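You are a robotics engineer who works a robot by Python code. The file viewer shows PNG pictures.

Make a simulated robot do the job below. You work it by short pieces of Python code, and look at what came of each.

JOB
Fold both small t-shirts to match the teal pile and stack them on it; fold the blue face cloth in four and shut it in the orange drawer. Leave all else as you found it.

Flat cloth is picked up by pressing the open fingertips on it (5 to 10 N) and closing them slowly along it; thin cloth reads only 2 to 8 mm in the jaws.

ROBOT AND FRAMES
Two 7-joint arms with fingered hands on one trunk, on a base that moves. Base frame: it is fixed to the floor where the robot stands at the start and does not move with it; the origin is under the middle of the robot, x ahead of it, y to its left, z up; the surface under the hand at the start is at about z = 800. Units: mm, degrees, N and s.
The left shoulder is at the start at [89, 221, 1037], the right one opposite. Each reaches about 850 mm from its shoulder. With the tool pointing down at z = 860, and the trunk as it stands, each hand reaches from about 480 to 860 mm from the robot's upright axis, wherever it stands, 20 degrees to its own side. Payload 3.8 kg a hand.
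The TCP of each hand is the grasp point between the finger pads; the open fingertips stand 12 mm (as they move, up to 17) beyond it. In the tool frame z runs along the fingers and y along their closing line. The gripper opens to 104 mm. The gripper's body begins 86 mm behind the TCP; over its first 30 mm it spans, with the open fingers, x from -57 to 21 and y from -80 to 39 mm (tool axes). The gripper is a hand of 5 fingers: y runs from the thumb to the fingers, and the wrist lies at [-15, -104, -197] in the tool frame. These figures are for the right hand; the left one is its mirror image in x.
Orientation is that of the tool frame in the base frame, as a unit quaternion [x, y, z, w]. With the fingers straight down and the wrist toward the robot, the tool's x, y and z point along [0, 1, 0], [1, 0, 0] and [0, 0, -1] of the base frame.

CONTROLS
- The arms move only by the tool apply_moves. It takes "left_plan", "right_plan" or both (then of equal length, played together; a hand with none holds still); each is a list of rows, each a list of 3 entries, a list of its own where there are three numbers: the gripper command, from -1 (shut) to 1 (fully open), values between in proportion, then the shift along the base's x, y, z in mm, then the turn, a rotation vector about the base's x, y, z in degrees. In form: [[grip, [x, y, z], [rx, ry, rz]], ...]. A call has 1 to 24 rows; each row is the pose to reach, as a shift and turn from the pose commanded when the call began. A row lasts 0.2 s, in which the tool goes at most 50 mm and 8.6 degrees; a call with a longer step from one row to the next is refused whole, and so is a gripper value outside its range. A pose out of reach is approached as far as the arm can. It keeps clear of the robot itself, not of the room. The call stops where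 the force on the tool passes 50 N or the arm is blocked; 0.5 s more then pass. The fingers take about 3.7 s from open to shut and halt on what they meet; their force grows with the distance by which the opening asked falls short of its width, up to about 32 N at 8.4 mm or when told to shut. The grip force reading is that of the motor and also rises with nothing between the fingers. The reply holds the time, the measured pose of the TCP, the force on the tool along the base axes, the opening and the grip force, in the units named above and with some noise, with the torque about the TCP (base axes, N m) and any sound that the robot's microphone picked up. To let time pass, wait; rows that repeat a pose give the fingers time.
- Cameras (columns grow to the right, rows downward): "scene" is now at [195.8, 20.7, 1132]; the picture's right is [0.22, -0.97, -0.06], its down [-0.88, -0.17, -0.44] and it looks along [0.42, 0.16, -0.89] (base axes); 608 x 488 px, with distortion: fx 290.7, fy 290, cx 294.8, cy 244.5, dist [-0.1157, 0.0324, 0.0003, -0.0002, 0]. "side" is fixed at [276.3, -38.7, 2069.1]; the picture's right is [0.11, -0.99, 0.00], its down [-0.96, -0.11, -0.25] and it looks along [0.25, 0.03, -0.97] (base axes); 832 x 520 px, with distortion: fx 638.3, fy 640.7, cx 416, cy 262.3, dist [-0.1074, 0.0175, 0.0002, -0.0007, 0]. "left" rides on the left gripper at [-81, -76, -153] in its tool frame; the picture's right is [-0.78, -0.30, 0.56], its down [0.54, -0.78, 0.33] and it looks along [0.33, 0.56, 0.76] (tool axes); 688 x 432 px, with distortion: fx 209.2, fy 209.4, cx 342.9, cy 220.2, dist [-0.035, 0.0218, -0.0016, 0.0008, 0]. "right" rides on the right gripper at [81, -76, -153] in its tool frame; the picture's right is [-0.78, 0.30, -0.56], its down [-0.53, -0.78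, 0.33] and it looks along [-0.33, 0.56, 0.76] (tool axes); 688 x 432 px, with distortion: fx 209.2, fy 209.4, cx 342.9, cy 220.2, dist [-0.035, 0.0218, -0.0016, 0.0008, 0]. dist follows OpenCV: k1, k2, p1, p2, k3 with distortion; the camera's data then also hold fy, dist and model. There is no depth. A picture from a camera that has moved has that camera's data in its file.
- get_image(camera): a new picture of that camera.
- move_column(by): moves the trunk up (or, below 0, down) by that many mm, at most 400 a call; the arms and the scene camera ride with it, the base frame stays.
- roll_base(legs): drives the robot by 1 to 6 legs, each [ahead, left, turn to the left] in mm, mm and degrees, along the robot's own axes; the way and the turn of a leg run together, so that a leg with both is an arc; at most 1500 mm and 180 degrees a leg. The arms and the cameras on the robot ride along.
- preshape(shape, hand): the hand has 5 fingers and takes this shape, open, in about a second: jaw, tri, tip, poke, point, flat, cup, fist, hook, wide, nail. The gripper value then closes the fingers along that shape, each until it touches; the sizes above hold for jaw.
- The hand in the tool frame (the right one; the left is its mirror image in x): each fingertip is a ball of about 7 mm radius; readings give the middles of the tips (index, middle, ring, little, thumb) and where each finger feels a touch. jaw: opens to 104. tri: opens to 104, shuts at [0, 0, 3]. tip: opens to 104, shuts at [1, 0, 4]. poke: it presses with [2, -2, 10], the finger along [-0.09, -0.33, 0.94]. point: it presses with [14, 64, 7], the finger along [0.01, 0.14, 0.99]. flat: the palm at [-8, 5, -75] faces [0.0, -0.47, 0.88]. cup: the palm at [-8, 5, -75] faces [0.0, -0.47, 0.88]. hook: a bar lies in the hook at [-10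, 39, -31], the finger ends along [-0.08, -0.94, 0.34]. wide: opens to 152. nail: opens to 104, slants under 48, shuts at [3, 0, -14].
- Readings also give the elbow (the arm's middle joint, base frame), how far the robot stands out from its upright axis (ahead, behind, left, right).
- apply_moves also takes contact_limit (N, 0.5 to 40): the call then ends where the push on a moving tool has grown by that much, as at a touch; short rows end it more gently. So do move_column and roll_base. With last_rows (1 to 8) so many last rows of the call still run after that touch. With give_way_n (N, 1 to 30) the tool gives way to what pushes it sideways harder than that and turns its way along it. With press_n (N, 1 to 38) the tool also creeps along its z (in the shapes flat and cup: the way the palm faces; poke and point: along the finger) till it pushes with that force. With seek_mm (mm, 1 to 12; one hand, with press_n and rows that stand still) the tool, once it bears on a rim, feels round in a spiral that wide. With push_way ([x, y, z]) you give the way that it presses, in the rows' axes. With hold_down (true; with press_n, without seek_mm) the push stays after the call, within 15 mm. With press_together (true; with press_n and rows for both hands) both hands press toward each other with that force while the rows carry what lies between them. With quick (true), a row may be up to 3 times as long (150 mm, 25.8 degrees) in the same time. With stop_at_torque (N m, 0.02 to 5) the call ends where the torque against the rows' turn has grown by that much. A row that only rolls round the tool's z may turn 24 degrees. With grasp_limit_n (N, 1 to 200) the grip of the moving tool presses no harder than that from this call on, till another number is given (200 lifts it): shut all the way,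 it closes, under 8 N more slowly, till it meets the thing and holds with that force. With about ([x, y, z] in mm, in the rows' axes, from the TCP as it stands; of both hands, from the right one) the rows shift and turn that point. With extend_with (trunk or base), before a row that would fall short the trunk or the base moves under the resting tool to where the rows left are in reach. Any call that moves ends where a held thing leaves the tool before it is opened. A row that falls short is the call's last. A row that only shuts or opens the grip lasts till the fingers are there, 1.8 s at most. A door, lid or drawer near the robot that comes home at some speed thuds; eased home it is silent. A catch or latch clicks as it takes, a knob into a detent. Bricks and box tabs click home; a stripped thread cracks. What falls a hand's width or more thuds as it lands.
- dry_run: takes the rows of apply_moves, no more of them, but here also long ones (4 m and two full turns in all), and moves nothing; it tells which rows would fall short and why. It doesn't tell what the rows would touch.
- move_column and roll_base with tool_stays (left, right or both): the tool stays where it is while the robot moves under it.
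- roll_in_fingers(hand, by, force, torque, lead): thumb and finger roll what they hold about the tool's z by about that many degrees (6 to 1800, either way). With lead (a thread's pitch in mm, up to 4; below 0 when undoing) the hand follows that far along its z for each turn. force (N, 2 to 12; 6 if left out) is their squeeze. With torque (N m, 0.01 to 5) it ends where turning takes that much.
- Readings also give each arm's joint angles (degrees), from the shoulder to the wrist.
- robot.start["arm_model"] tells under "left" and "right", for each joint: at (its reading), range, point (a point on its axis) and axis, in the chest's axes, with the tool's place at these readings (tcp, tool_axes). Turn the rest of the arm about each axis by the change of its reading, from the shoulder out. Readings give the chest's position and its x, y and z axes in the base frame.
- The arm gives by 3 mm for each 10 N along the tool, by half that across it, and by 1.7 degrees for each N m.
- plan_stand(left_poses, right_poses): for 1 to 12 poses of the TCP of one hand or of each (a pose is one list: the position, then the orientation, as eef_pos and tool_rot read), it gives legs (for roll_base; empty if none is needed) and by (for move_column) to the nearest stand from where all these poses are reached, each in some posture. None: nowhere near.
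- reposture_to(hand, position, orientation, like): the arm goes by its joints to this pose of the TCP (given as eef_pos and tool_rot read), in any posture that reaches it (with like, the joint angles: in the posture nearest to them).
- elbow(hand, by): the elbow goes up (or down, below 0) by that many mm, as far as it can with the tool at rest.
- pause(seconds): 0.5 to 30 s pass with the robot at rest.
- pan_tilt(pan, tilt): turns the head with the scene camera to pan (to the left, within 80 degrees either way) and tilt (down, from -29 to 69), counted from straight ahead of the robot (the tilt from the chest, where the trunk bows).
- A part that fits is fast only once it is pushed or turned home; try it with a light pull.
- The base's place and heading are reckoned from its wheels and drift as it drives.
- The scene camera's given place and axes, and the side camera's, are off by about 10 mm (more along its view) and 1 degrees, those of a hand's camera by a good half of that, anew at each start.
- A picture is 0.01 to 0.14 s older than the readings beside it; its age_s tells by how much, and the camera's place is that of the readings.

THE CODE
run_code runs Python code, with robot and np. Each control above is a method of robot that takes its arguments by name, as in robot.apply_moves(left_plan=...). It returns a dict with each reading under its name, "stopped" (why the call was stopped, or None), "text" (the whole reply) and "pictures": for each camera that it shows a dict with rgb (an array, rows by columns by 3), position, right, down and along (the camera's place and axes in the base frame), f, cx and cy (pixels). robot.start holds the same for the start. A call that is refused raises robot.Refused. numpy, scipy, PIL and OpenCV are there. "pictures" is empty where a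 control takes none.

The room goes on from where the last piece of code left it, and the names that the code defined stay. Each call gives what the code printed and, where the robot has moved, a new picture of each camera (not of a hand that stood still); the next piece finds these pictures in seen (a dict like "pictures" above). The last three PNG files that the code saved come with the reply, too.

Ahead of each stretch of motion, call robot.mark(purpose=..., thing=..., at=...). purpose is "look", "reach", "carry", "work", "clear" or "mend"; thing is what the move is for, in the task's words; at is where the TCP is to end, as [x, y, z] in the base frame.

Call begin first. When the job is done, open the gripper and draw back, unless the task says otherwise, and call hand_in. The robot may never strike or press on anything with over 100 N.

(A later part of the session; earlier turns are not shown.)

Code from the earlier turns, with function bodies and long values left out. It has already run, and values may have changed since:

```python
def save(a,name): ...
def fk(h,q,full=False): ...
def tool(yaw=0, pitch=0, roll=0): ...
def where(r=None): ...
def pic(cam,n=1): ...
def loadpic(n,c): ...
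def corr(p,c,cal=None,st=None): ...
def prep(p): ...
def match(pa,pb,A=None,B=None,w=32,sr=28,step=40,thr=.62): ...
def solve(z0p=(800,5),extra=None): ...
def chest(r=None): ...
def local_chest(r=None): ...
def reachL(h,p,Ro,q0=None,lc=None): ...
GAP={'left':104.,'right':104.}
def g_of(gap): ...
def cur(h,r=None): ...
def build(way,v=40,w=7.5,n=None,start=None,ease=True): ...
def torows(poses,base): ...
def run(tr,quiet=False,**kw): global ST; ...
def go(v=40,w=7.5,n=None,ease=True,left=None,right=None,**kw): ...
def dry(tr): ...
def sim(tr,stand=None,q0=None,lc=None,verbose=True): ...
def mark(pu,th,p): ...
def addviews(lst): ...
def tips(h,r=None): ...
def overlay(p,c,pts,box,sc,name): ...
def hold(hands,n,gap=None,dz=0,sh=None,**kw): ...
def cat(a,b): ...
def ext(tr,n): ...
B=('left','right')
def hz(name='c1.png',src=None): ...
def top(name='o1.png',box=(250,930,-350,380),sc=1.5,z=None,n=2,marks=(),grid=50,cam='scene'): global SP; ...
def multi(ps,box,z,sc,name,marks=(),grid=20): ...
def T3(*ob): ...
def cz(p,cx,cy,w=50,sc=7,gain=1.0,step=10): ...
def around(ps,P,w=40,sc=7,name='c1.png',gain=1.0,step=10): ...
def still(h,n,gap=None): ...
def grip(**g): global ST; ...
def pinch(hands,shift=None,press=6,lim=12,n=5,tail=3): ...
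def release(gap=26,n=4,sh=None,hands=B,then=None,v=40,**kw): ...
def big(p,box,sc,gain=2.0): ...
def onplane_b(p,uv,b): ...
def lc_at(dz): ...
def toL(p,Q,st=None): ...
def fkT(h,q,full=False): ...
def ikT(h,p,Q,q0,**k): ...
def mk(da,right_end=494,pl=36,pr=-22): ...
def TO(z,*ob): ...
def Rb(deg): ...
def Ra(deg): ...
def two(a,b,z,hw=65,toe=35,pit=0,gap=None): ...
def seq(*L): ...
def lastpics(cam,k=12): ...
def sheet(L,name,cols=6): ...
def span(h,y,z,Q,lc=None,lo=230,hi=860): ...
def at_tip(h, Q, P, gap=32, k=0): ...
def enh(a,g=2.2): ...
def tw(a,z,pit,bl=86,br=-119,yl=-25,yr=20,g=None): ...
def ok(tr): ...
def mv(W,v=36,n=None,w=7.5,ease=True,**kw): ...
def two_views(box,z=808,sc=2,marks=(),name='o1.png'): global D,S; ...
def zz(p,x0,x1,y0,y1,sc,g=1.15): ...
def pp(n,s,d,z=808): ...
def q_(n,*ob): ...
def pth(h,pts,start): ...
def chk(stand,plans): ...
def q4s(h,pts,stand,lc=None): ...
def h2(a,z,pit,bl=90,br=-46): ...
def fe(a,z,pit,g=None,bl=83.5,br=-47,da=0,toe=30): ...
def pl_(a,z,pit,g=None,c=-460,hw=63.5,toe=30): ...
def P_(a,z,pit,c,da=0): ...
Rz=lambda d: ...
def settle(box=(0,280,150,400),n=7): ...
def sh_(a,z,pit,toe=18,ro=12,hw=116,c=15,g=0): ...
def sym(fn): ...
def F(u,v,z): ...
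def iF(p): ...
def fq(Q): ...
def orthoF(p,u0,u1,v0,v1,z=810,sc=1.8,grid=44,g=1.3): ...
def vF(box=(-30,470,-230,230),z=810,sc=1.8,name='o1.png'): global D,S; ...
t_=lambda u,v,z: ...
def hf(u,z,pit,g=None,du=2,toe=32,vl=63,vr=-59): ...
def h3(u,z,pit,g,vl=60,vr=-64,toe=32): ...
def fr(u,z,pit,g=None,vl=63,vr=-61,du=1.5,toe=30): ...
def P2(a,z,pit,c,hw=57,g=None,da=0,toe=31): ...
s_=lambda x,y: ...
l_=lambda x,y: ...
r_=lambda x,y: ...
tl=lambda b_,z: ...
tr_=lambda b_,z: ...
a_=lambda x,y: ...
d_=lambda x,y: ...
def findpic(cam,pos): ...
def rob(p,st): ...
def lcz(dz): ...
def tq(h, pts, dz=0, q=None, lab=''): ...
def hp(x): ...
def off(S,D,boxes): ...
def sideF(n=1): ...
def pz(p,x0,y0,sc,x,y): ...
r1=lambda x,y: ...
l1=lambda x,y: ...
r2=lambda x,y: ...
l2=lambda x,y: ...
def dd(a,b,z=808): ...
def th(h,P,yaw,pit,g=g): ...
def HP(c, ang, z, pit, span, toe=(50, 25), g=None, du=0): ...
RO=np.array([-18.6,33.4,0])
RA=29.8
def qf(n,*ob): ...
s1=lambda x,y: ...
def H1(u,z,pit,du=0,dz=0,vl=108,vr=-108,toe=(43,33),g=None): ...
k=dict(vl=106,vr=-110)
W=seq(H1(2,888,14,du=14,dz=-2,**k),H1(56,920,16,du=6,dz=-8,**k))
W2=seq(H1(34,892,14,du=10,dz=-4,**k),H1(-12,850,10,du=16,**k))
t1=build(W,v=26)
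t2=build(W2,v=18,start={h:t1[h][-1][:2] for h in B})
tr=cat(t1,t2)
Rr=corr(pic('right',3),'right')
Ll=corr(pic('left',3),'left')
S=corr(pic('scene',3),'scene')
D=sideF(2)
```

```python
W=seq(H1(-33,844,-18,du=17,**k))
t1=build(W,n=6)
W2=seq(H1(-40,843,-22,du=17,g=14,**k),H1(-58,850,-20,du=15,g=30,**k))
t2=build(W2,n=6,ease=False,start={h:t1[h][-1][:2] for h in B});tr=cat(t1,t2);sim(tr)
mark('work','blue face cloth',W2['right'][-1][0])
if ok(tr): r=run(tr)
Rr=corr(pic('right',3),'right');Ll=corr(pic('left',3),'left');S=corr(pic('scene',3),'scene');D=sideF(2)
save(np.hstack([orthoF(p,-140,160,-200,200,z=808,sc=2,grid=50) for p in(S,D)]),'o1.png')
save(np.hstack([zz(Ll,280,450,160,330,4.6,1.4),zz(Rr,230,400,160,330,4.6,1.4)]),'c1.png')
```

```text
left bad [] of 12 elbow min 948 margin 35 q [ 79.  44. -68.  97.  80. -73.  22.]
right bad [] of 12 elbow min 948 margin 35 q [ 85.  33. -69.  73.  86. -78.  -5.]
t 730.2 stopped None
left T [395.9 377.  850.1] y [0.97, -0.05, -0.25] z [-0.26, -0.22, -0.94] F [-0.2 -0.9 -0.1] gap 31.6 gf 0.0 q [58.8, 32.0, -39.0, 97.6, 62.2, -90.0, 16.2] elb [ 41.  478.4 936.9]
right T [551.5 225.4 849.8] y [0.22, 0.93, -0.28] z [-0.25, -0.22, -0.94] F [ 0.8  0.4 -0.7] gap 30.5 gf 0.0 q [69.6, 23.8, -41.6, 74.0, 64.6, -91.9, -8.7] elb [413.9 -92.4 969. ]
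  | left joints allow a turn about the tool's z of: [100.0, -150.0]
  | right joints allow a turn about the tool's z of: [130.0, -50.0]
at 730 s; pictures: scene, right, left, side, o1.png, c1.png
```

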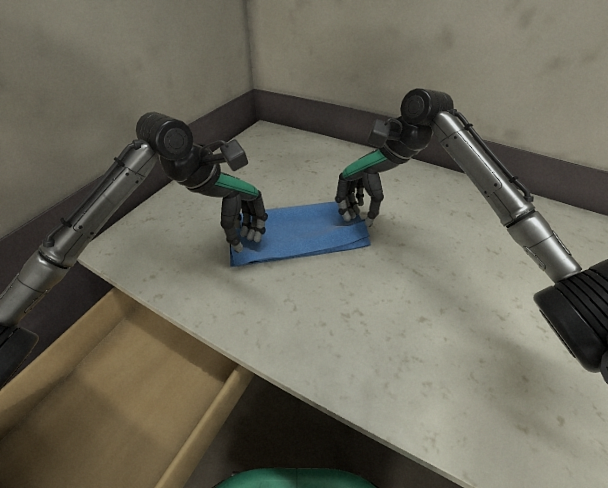

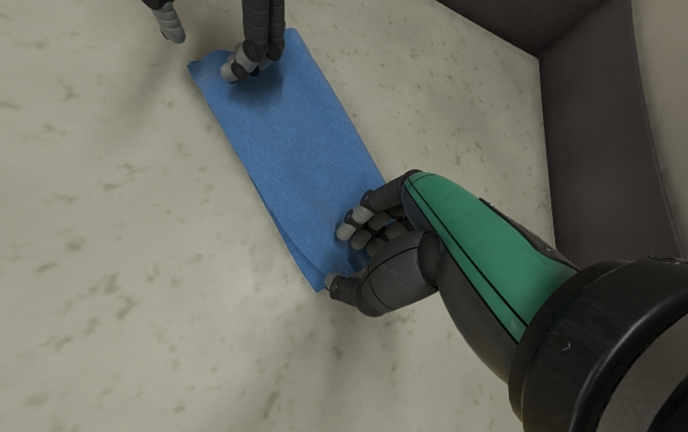

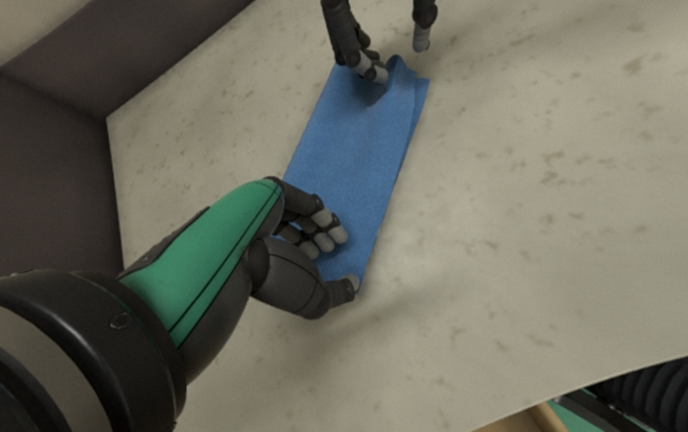

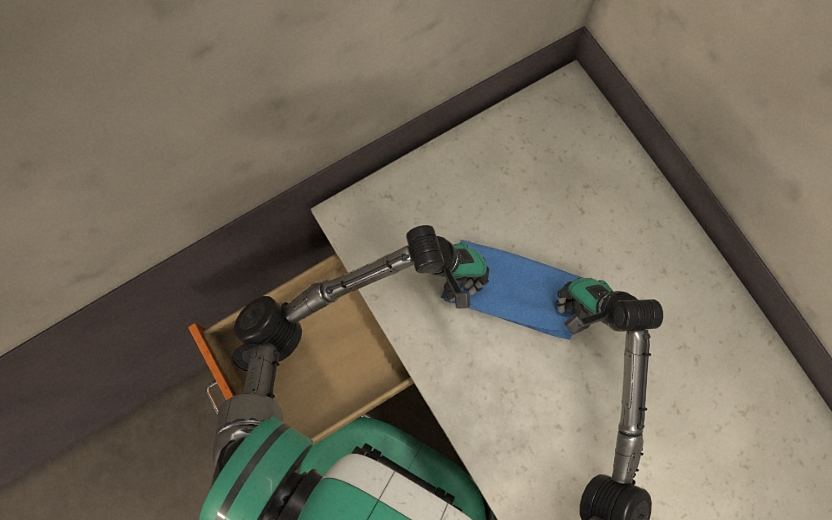

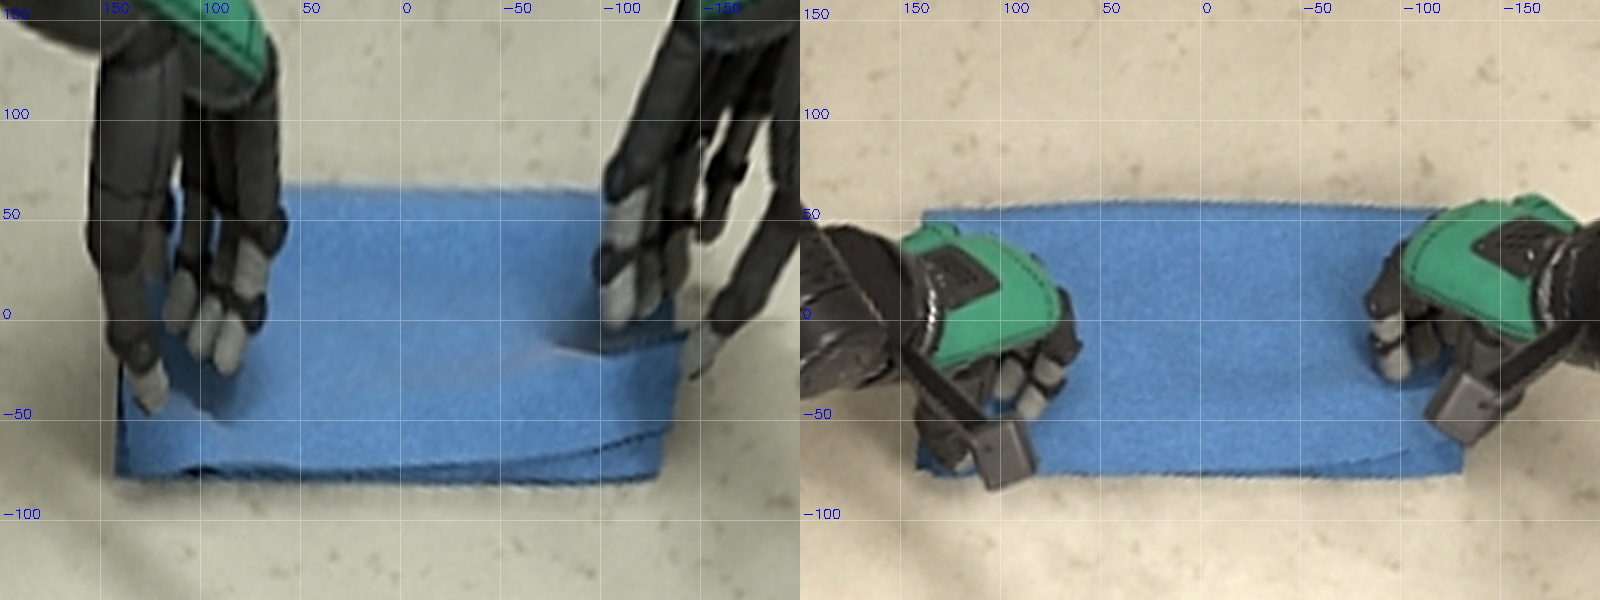

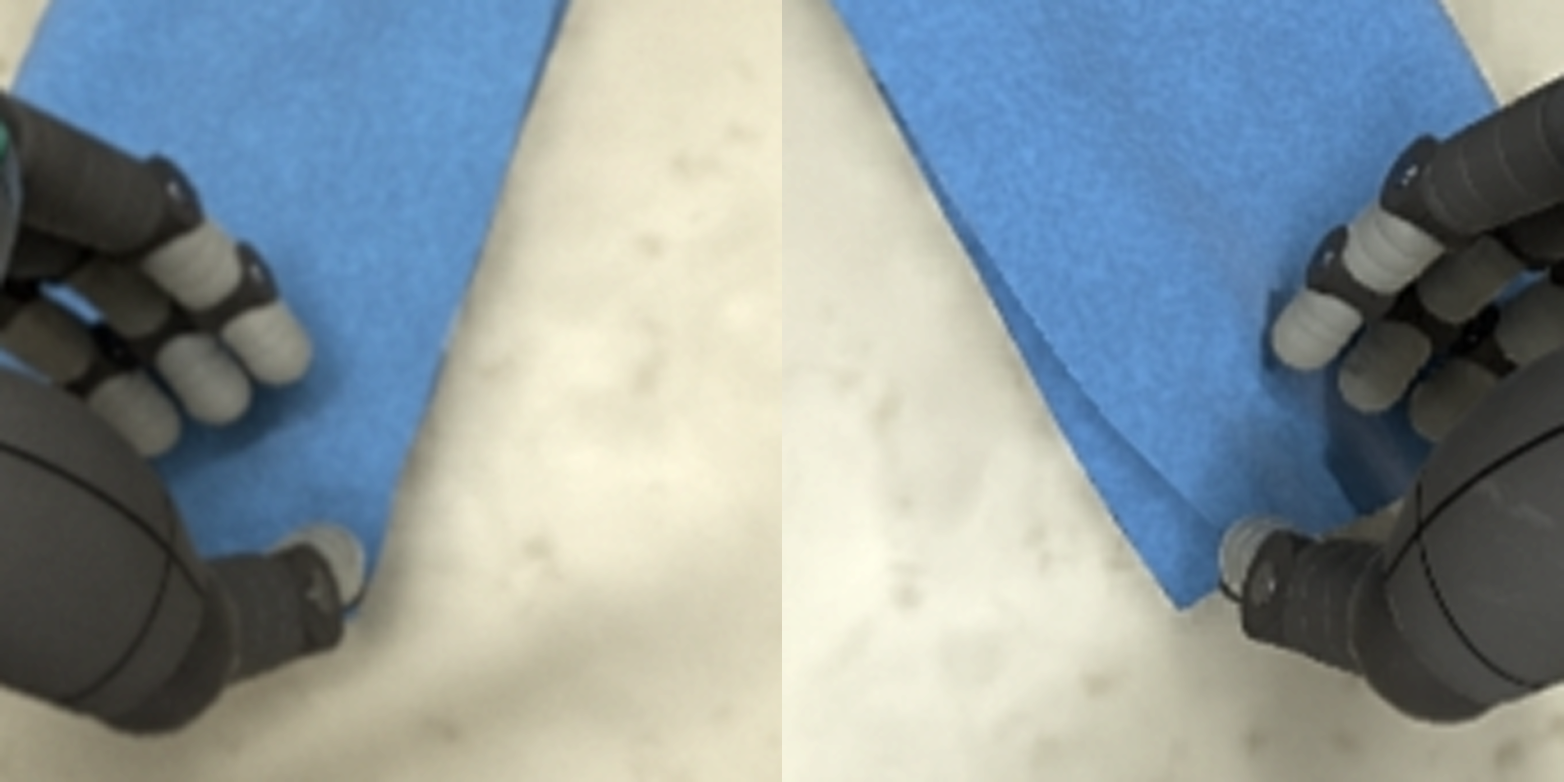

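```python
for h in B: print(h,np.array([iF(t) for t in tips(h)]))
save(np.hstack([zz(Rr,170,310,15,135,5.8,1.5),zz(Ll,320,460,30,150,5.8,1.5)]),'c1.png')
save(zz(S,215,395,180,280,8,1.3),'c2.png')
```

```text
left [[-48.1  87.4 843.3]
 [-38.4  99.6 838.2]
 [-25.1 110.8 838.8]
 [-11.3 121.8 845.6]
 [-73.9 122.1 852.5]]
right [[ -31.4  -93.   841.1]
 [ -22.5 -107.5  838.4]
 [ -11.8 -120.9  837.4]
 [   2.6 -132.5  846.1]
 [ -63.5 -122.6  853.2]]
at 730 s; pictures: c1.png, c2.png
```

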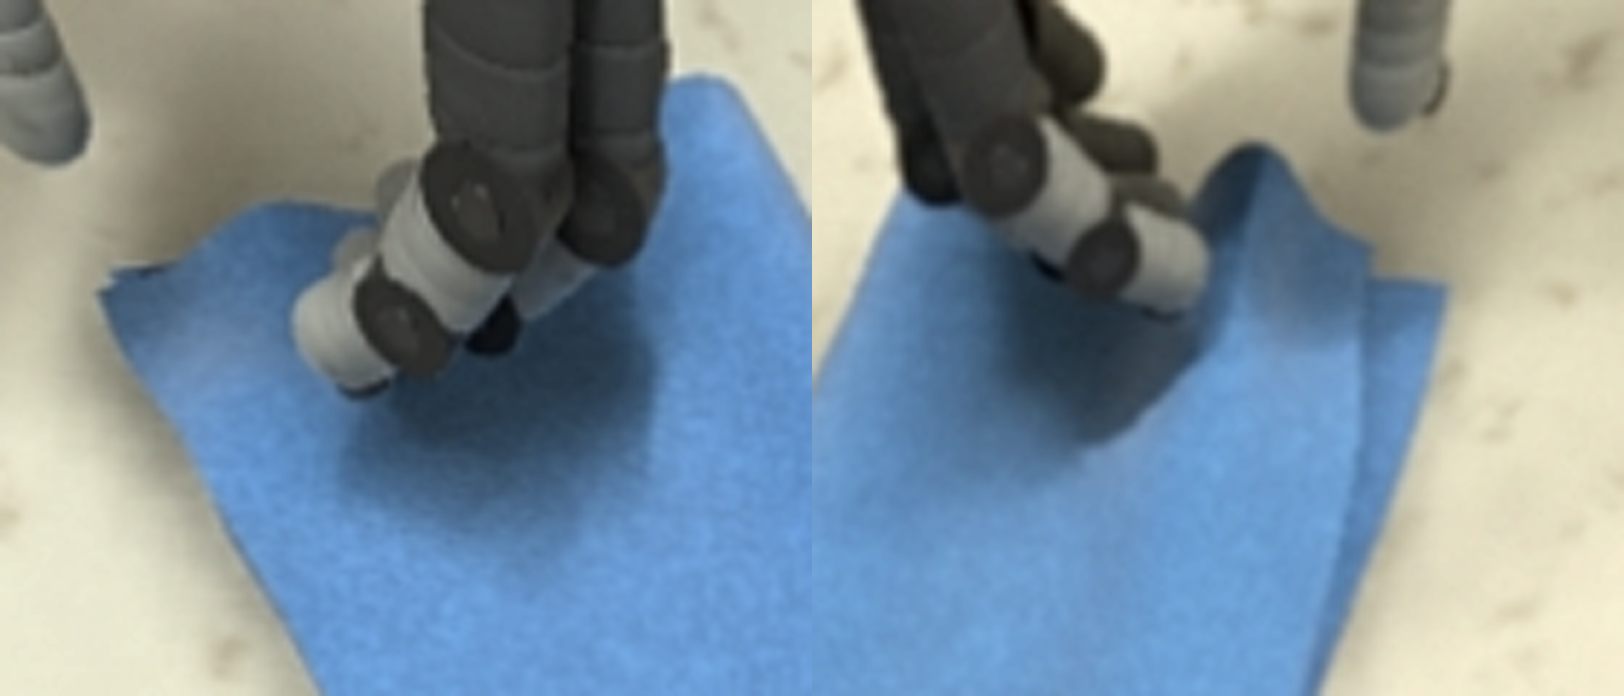

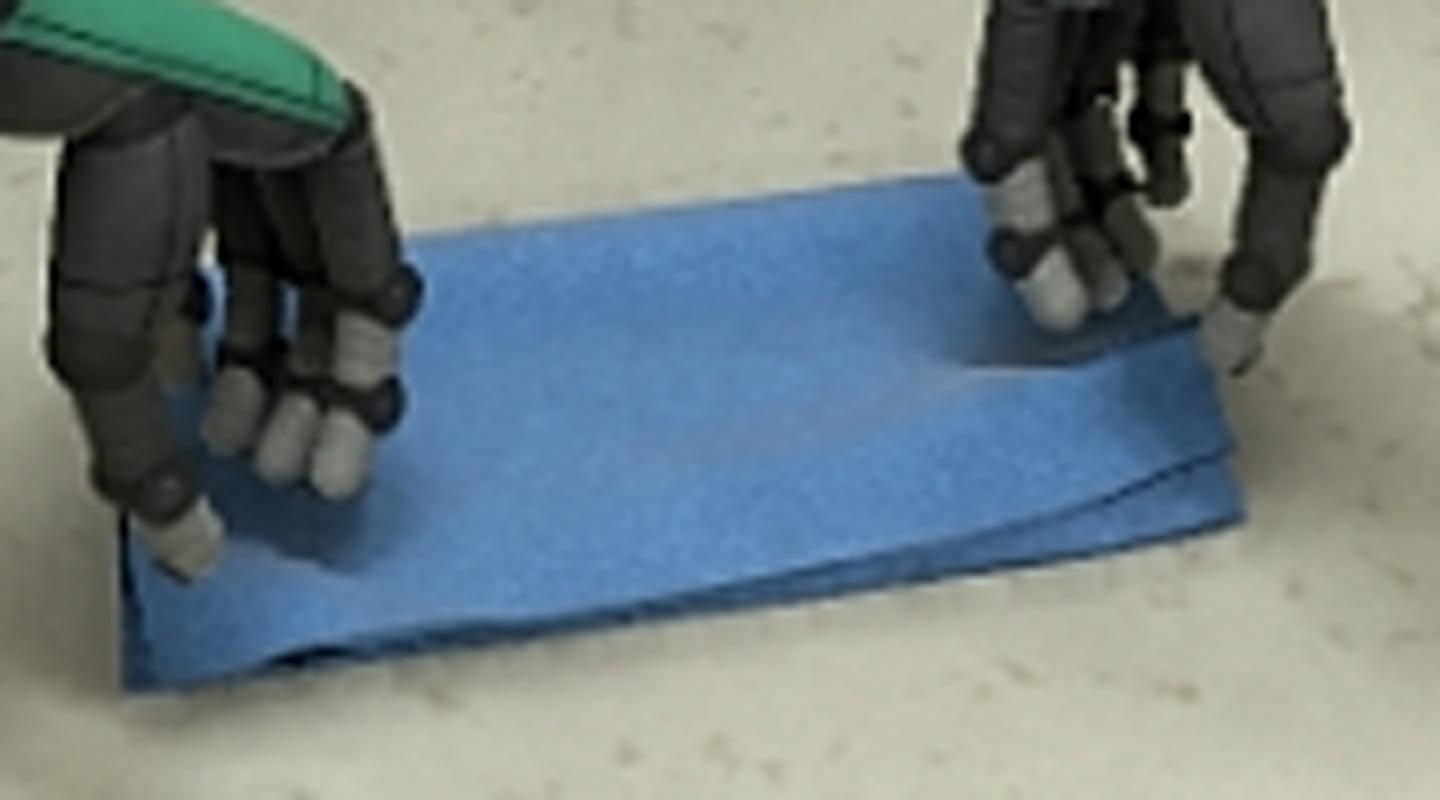

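```python
def hand_pts(h,p,Q,g):
    s=1 if h=='right' else -1;C=[]
    def cap(a,b,r0,r1=None,n=4):
        for t in np.linspace(0,1,n): C.append(np.r_[np.array(a)*(1-t)+np.array(b)*t,r0+((r1 or r0)-r0)*t])
    for x,dz in((6,0),(-11,0),(-28,-3),(-44,-16)):
        P=[(x,7+g/2,3+dz),(x,21+g/2,-12+dz),(x,36+g/3,-38+dz*.7),(x,28,-88+dz*.3)]
        for a,b in zip(P,P[1:]):cap(a,b,8.5,9.5,3)
    for x in(5,-17,-40):cap((x,22,-94),(-15+(x+15)*.6,-60,-155),16,20,6)
    P=[(0,-8-g/2,3),(0,-22-g/2,-18),(0,-48-g/4,-58),(0,-55,-110)]
    for a,b,r_0,r_1 in zip(P,P[1:],(8,10,15),(10,15,20)):cap(a,b,r_0,r_1)
    cap((-15,-72,-165),(-15,-104,-197),35,48,3);C.append(np.array([85,-83,-162,27.]));cap((75,-83,-165),(10,-85,-180),9)
    C=np.array(C,float);C[:,0]*=s;return p+C[:,:3]@Q.T,C[:,3]
def clear(tr,verbose=True):
    N=len(next(iter(tr.values())));o=[]
    for i in range(N):
        a,b=[hand_pts(h,*(tr[h][i] if h in tr else cur(h)+(GAP[h],))) for h in B]
        o.append((np.linalg.norm(a[0][:,None]-b[0][None],axis=2)-a[1][:,None]-b[1][None]).min())
    if verbose:print('hand clearance',np.round(o).astype(int).tolist())
    return min(o)
def ring(P,Q,g=30): return np.array(P)-Q@np.array([-27,7+g/2,0.])
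Q1=fq(Rb(-14)@tool(26));Q2=fq(Rb(-10)@tool(24))
WR=[(ring(F(-6,-124,825),Q1),Q1,30),(ring(F(-30,-124,821.5),Q1),Q1,30),(ring(F(-72,-124,821),Q2),Q2,30),(ring(F(-84,-128,850),Q2),fq(Rb(-4)@tool(34)),30)]
WL=[(F(-59,100,862),fq(Rb(-14)@tool(-48)),30),(F(-60,90,868),fq(Rb(-9)@tool(-55)),32),(F(-61,72,870),fq(Rb(-3)@tool(-66)),35),(F(-62,55,870),fq(tool(-74)),38)]
tr=build(dict(left=WL,right=WR),v=15,w=7);sim(tr);clear(tr)
mark('work','blue face cloth',WR[2][0])
if ok(tr): r=run(tr)
Rr=corr(pic('right',3),'right');Ll=corr(pic('left',3),'left');S=corr(pic('scene',3),'scene');D=sideF(2)
save(np.hstack([orthoF(p,-140,160,-200,200,z=808,sc=2,grid=50) for p in(S,D)]),'o1.png')
save(zz(S,215,395,180,280,8,1.3),'c2.png')
```

```text
left bad [] of 9 elbow min 987 margin 36 q [ 78.  41. -65. 101.  79. -65.  -8.]
right bad [] of 9 elbow min 1000 margin 34 q [ 74.  55. -64. 109.  76. -64.   5.]
hand clearance [129, 126, 124, 115, 106, 99, 92, 80, 74]
t 732.4 stopped None
left T [428.8 336.3 870.4] y [0.84, -0.54, 0.01] z [0.0, -0.01, -1.0] F [-0.8 -0.9 -0.2] gap 39.2 gf 0.0 q [59.9, 29.7, -41.4, 100.6, 65.1, -80.0, -13.6] elb [ 53.1 472.4 936.9]
right T [500.7 177.  856.4] y [0.24, 0.97, -0.06] z [-0.05, -0.05, -1.0] F [ 0.1  0.7 -0.3] gap 30.5 gf 0.1 q [51.9, 41.4, -34.9, 109.2, 63.1, -81.2, -1.9] elb [ 386.7 -201.6  936. ]
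  | left joints allow a turn about the tool's z of: [150.0, -90.0]
  | right joints allow a turn about the tool's z of: [170.0, -170.0]
at 732 s; pictures: scene, right, left, side, o1.png, c2.png
```

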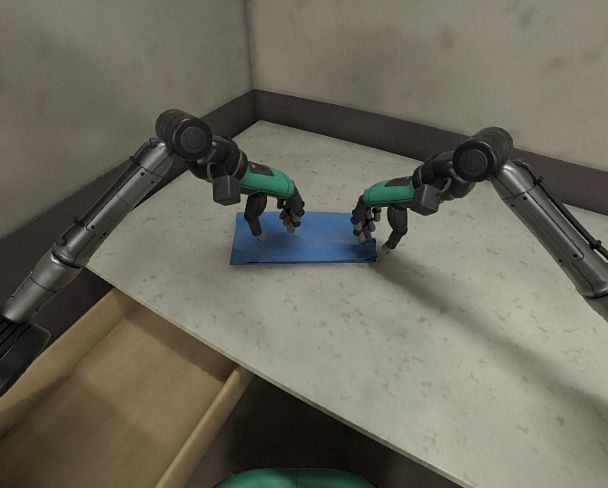

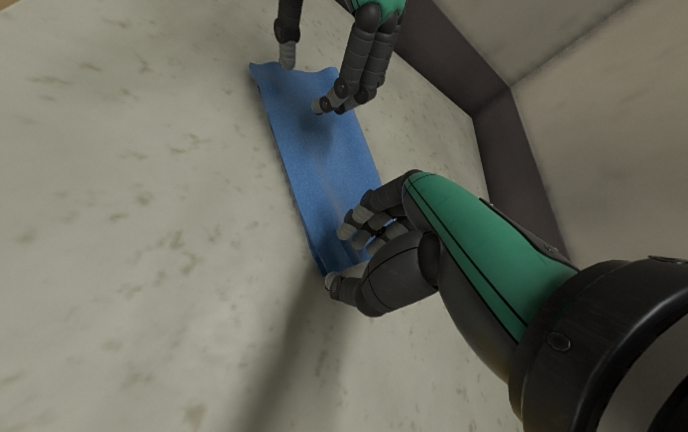

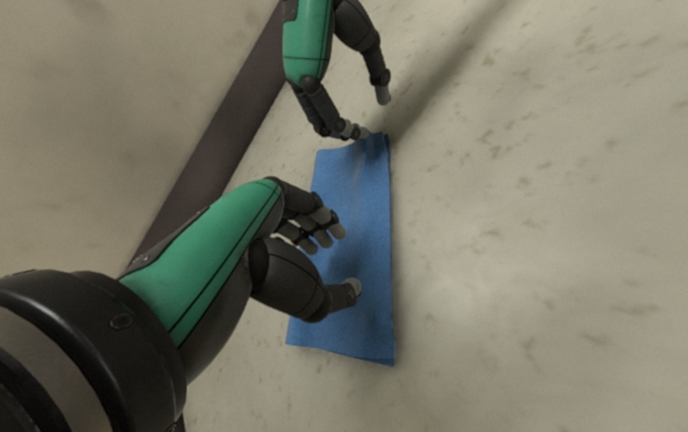

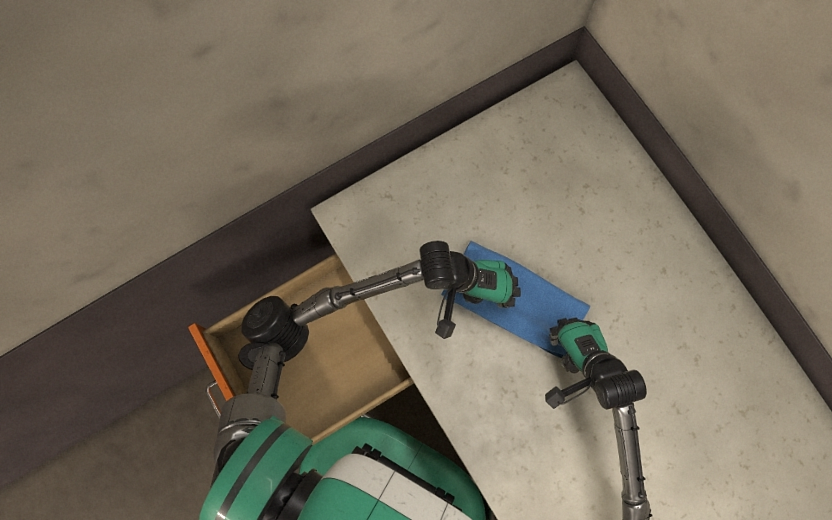

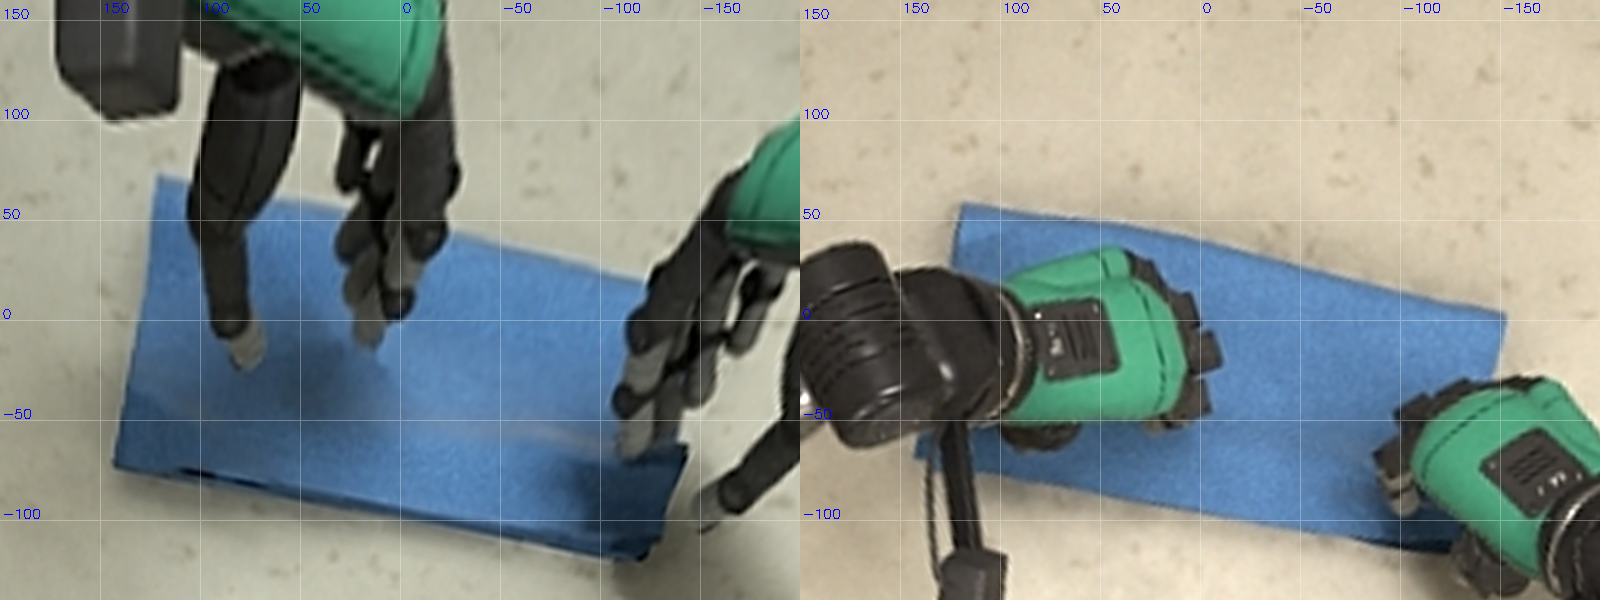

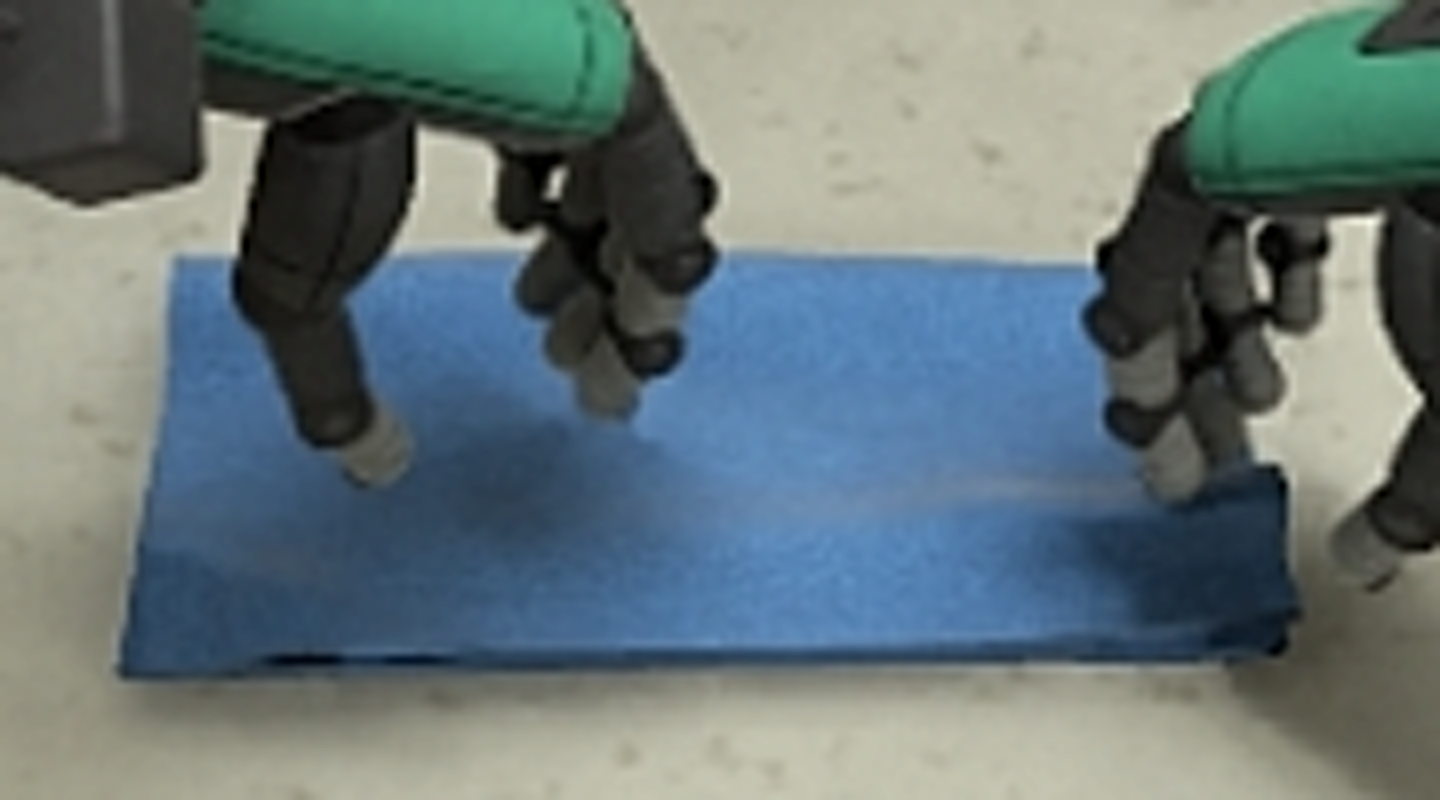

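```python
save(np.hstack([zz(Ll,300,410,95,205,7,1.6),zz(Rr,280,390,200,310,7,1.7)]),'c1.png')
# new work frame along the strip
p1=F(-73,142,0);p2=F(-119,-122,0);d=p1-p2;FA=np.degrees(np.arctan2(d[1],d[0]))-90;FO=(p1+p2)/2+Rz(FA)@np.array([66,0,0.]);print(FO,FA,Rz(-RA)@(FO-RO))
save(np.hstack([orthoF(p,-110,110,-180,180,z=806,sc=2.3,grid=50) for p in(S,D)]),'o1.png')
save(np.hstack([orthoF(p,-110,110,-180,180,z=806,sc=2.3,grid=50) for p in(Ll,Rr)]),'c2.png')
```

```text
[488.5 314.9   0. ] 31.915875992477936 [580.   -7.7   0. ]
at 732 s; pictures: c1.png, o1.png, c2.png
```

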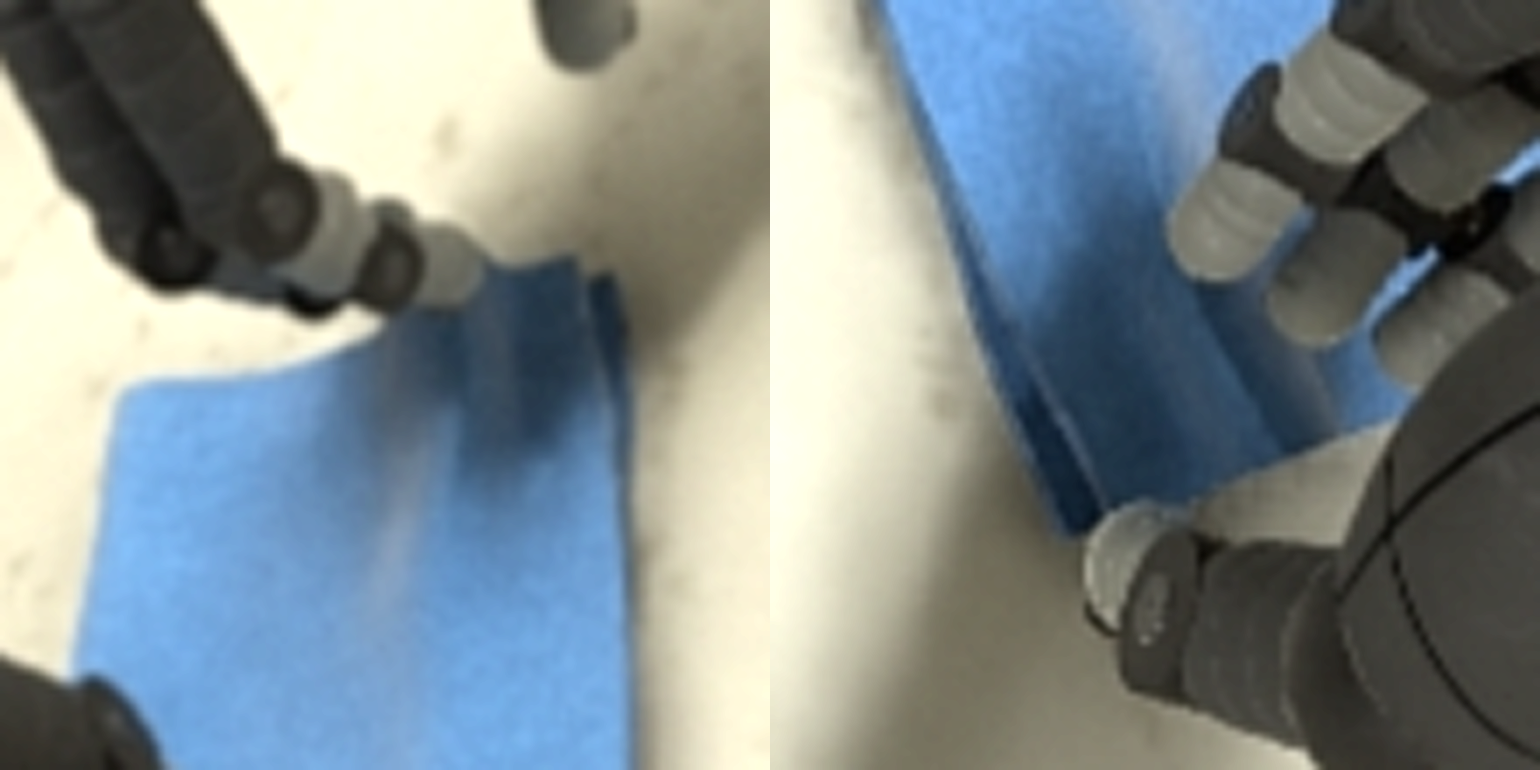

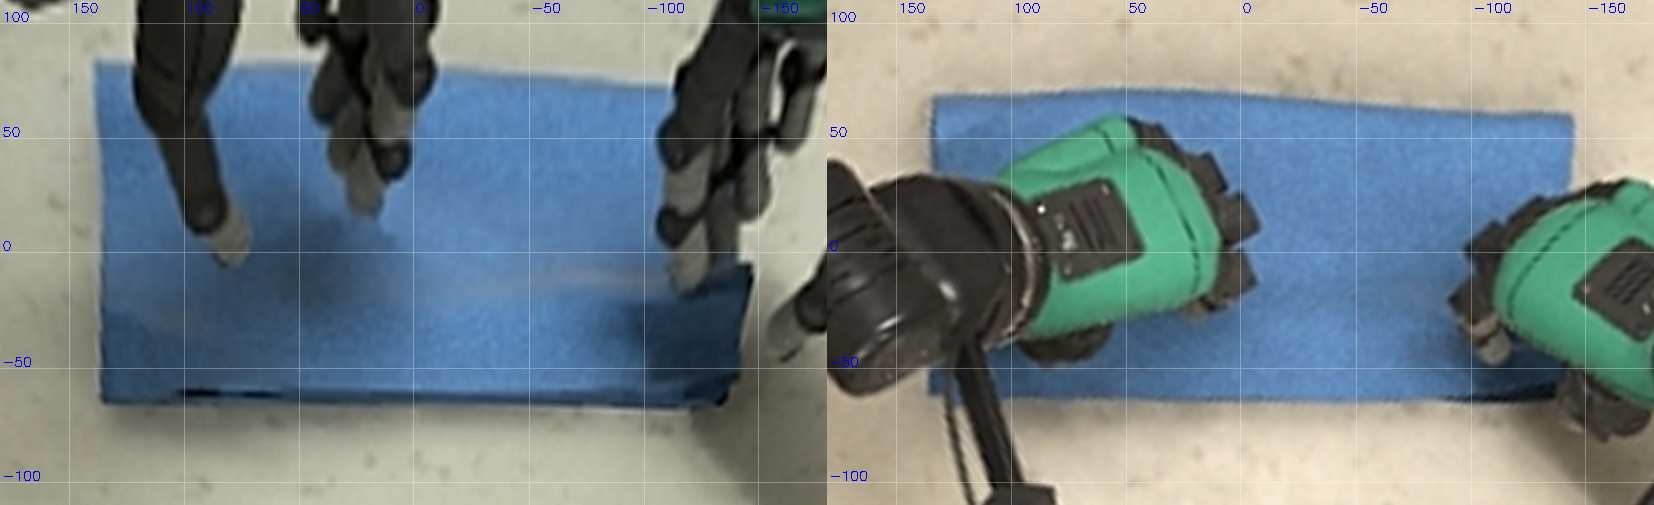

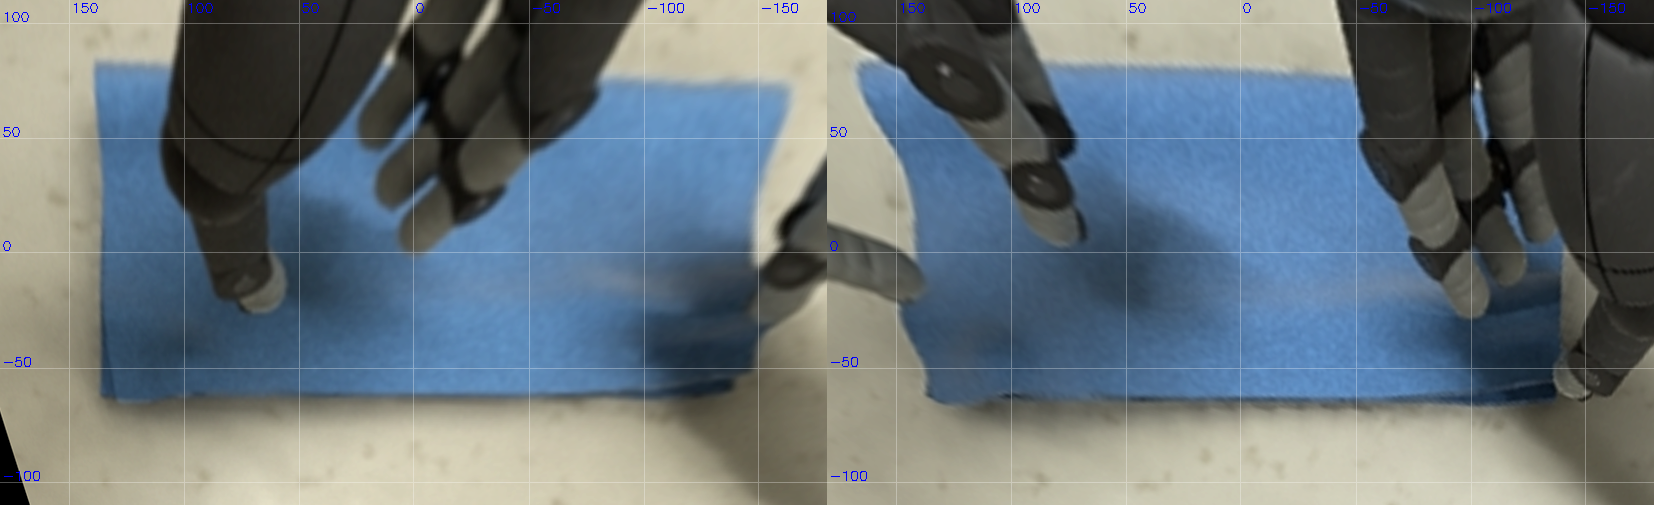

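```python
for h in B: print(h,iF(cur(h)[0]))
def H2(v,z,pl,pr,g=None,ul=-47,ur=48,dv=0,dz=0,yl=-90,yr=85):
    # pl, pr: tilt about the fold's axis; >0 points the tips to the right (-v)
    return dict(left=(F(ul,v,z),fq(Ra(-pl)@tool(yl)),g),right=(F(ur,v+dv,z+dz),fq(Ra(-pr)@tool(yr)),g))
print(np.round(Ra(-20)@tool(-90),2),np.round(tool(-90,20),2))
W=dict(left=[(F(-50,-10,868),fq(tool(-80,-2)),44),(F(-47,-118,848),fq(tool(-90,-4)),46)],right=[(F(25,-135,866),fq(tool(70,3)),40),(F(48,-120,850),fq(tool(85,7)),46)])
tr=build(W,v=26);sim(tr);clear(tr);print(ok(tr))
```

```text
left [-39.4  49.7 870.4]
right [ -62.5 -123.5  856.4]
[[ 1.   0.   0. ]
 [ 0.  -0.9 -0.3]
 [-0.   0.3 -0.9]] [[ 1.   0.   0. ]
 [ 0.  -0.9 -0.3]
 [ 0.   0.3 -0.9]]
left bad [] of 9 elbow min 971 margin 30 q [ 83.   7. -70.  69.  83. -71. -32.]
right bad [] of 9 elbow min 972 margin 34 q [ 78.  27. -51.  55.  98. -81. -69.]
hand clearance [67, 61, 50, 32, 23, 26, 19, 20, 20]
True
at 732 s; pictures: scene, side
```

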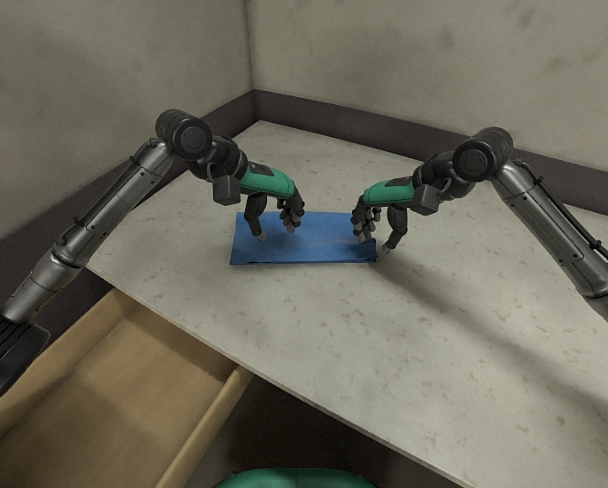

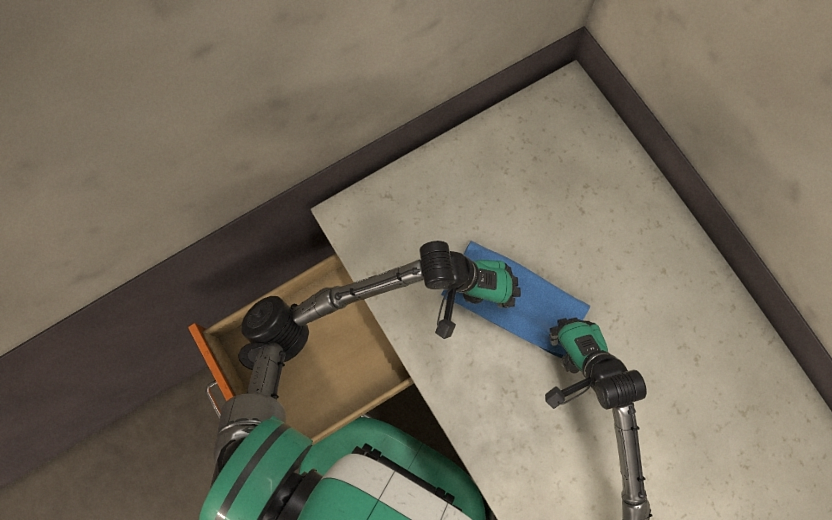

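```python
Wf=seq(H2(-108,814,-4,-7,0),H2(-60,868,2,-4),H2(-3,912,12,2),H2(50,878,26,12),H2(100,832,40,22))
tf=build(Wf,v=20,start={h:tr[h][-1][:2] for h in B});tall=cat(tr,tf);sim(tall);clear(tf);print(ok(tall))
mark('reach','blue face cloth',F(-47,-118,813))
r=run(tr,contact_limit=None) if False else run(tr)
Rr=corr(pic('right',3),'right');Ll=corr(pic('left',3),'left');S=corr(pic('scene',3),'scene');D=sideF(2)
save(np.hstack([orthoF(p,-100,100,-190,-60,z=806,sc=3.2,grid=20) for p in(S,Ll,Rr,D)]),'o1.png')
```

```text
left bad [] of 28 elbow min 880 margin 30 q [ 39.  30. -19.  82. 109. -78. -76.]
right bad [(26, 21), (27, 31)] of 28 elbow min 972 margin 0 q [ 96. -23. -70.   5.  79. -77. -60.]
hand clearance [20, 20, 21, 21, 21, 21, 21, 21, 21, 21, 21, 21, 21, 20, 20, 20, 20, 20, 20]
right hand would fall short: row 23, 24 (row 23: the arm is stretched; short by 16.0 mm and 2.0 degrees; the last pose is in reach with the trunk moved by -50.0 mm; with extend_with the robot looks for a place from which the rows are in reach)
left fingertips at the last pose, as now bent (base frame): [[526.0, -99.0, 846.0], [542.0, -106.0, 845.0], [558.0, -109.0, 848.0], [574.0, -108.0, 858.0], [545.0, -64.0, 812.0]]
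right fingertips at the last pose, as now bent (base frame): [[631.0, -94.0, 819.0], [647.0, -101.0, 820.0], [662.0, -106.0, 823.0], [679.0, -107.0, 834.0], [619.0, -134.0, 837.0]]
False
t 734.6 stopped None
left T [510.6 190.1 848. ] y [0.53, -0.85, -0.08] z [-0.04, 0.06, -1.0] F [-1.2 -1.4  0.2] gap 46.5 gf 0.1 q [73.0, 0.8, -53.5, 68.4, 67.4, -81.2, -35.0] elb [172.6 370.1 972.1]
right T [592.2 238.4 849.5] y [-0.45, 0.89, 0.12] z [-0.06, 0.11, -0.99] F [-0.5  0.9 -0.5] gap 45.4 gf 0.1 q [72.1, 21.3, -36.1, 55.2, 84.0, -88.0, -68.1] elb [417.4 -79.8 978.8]
  | left joints allow a turn about the tool's z of: [40.0, -140.0]
  | right joints allow a turn about the tool's z of: [100.0, -20.0]
at 735 s; pictures: scene, right, left, side, o1.png
```

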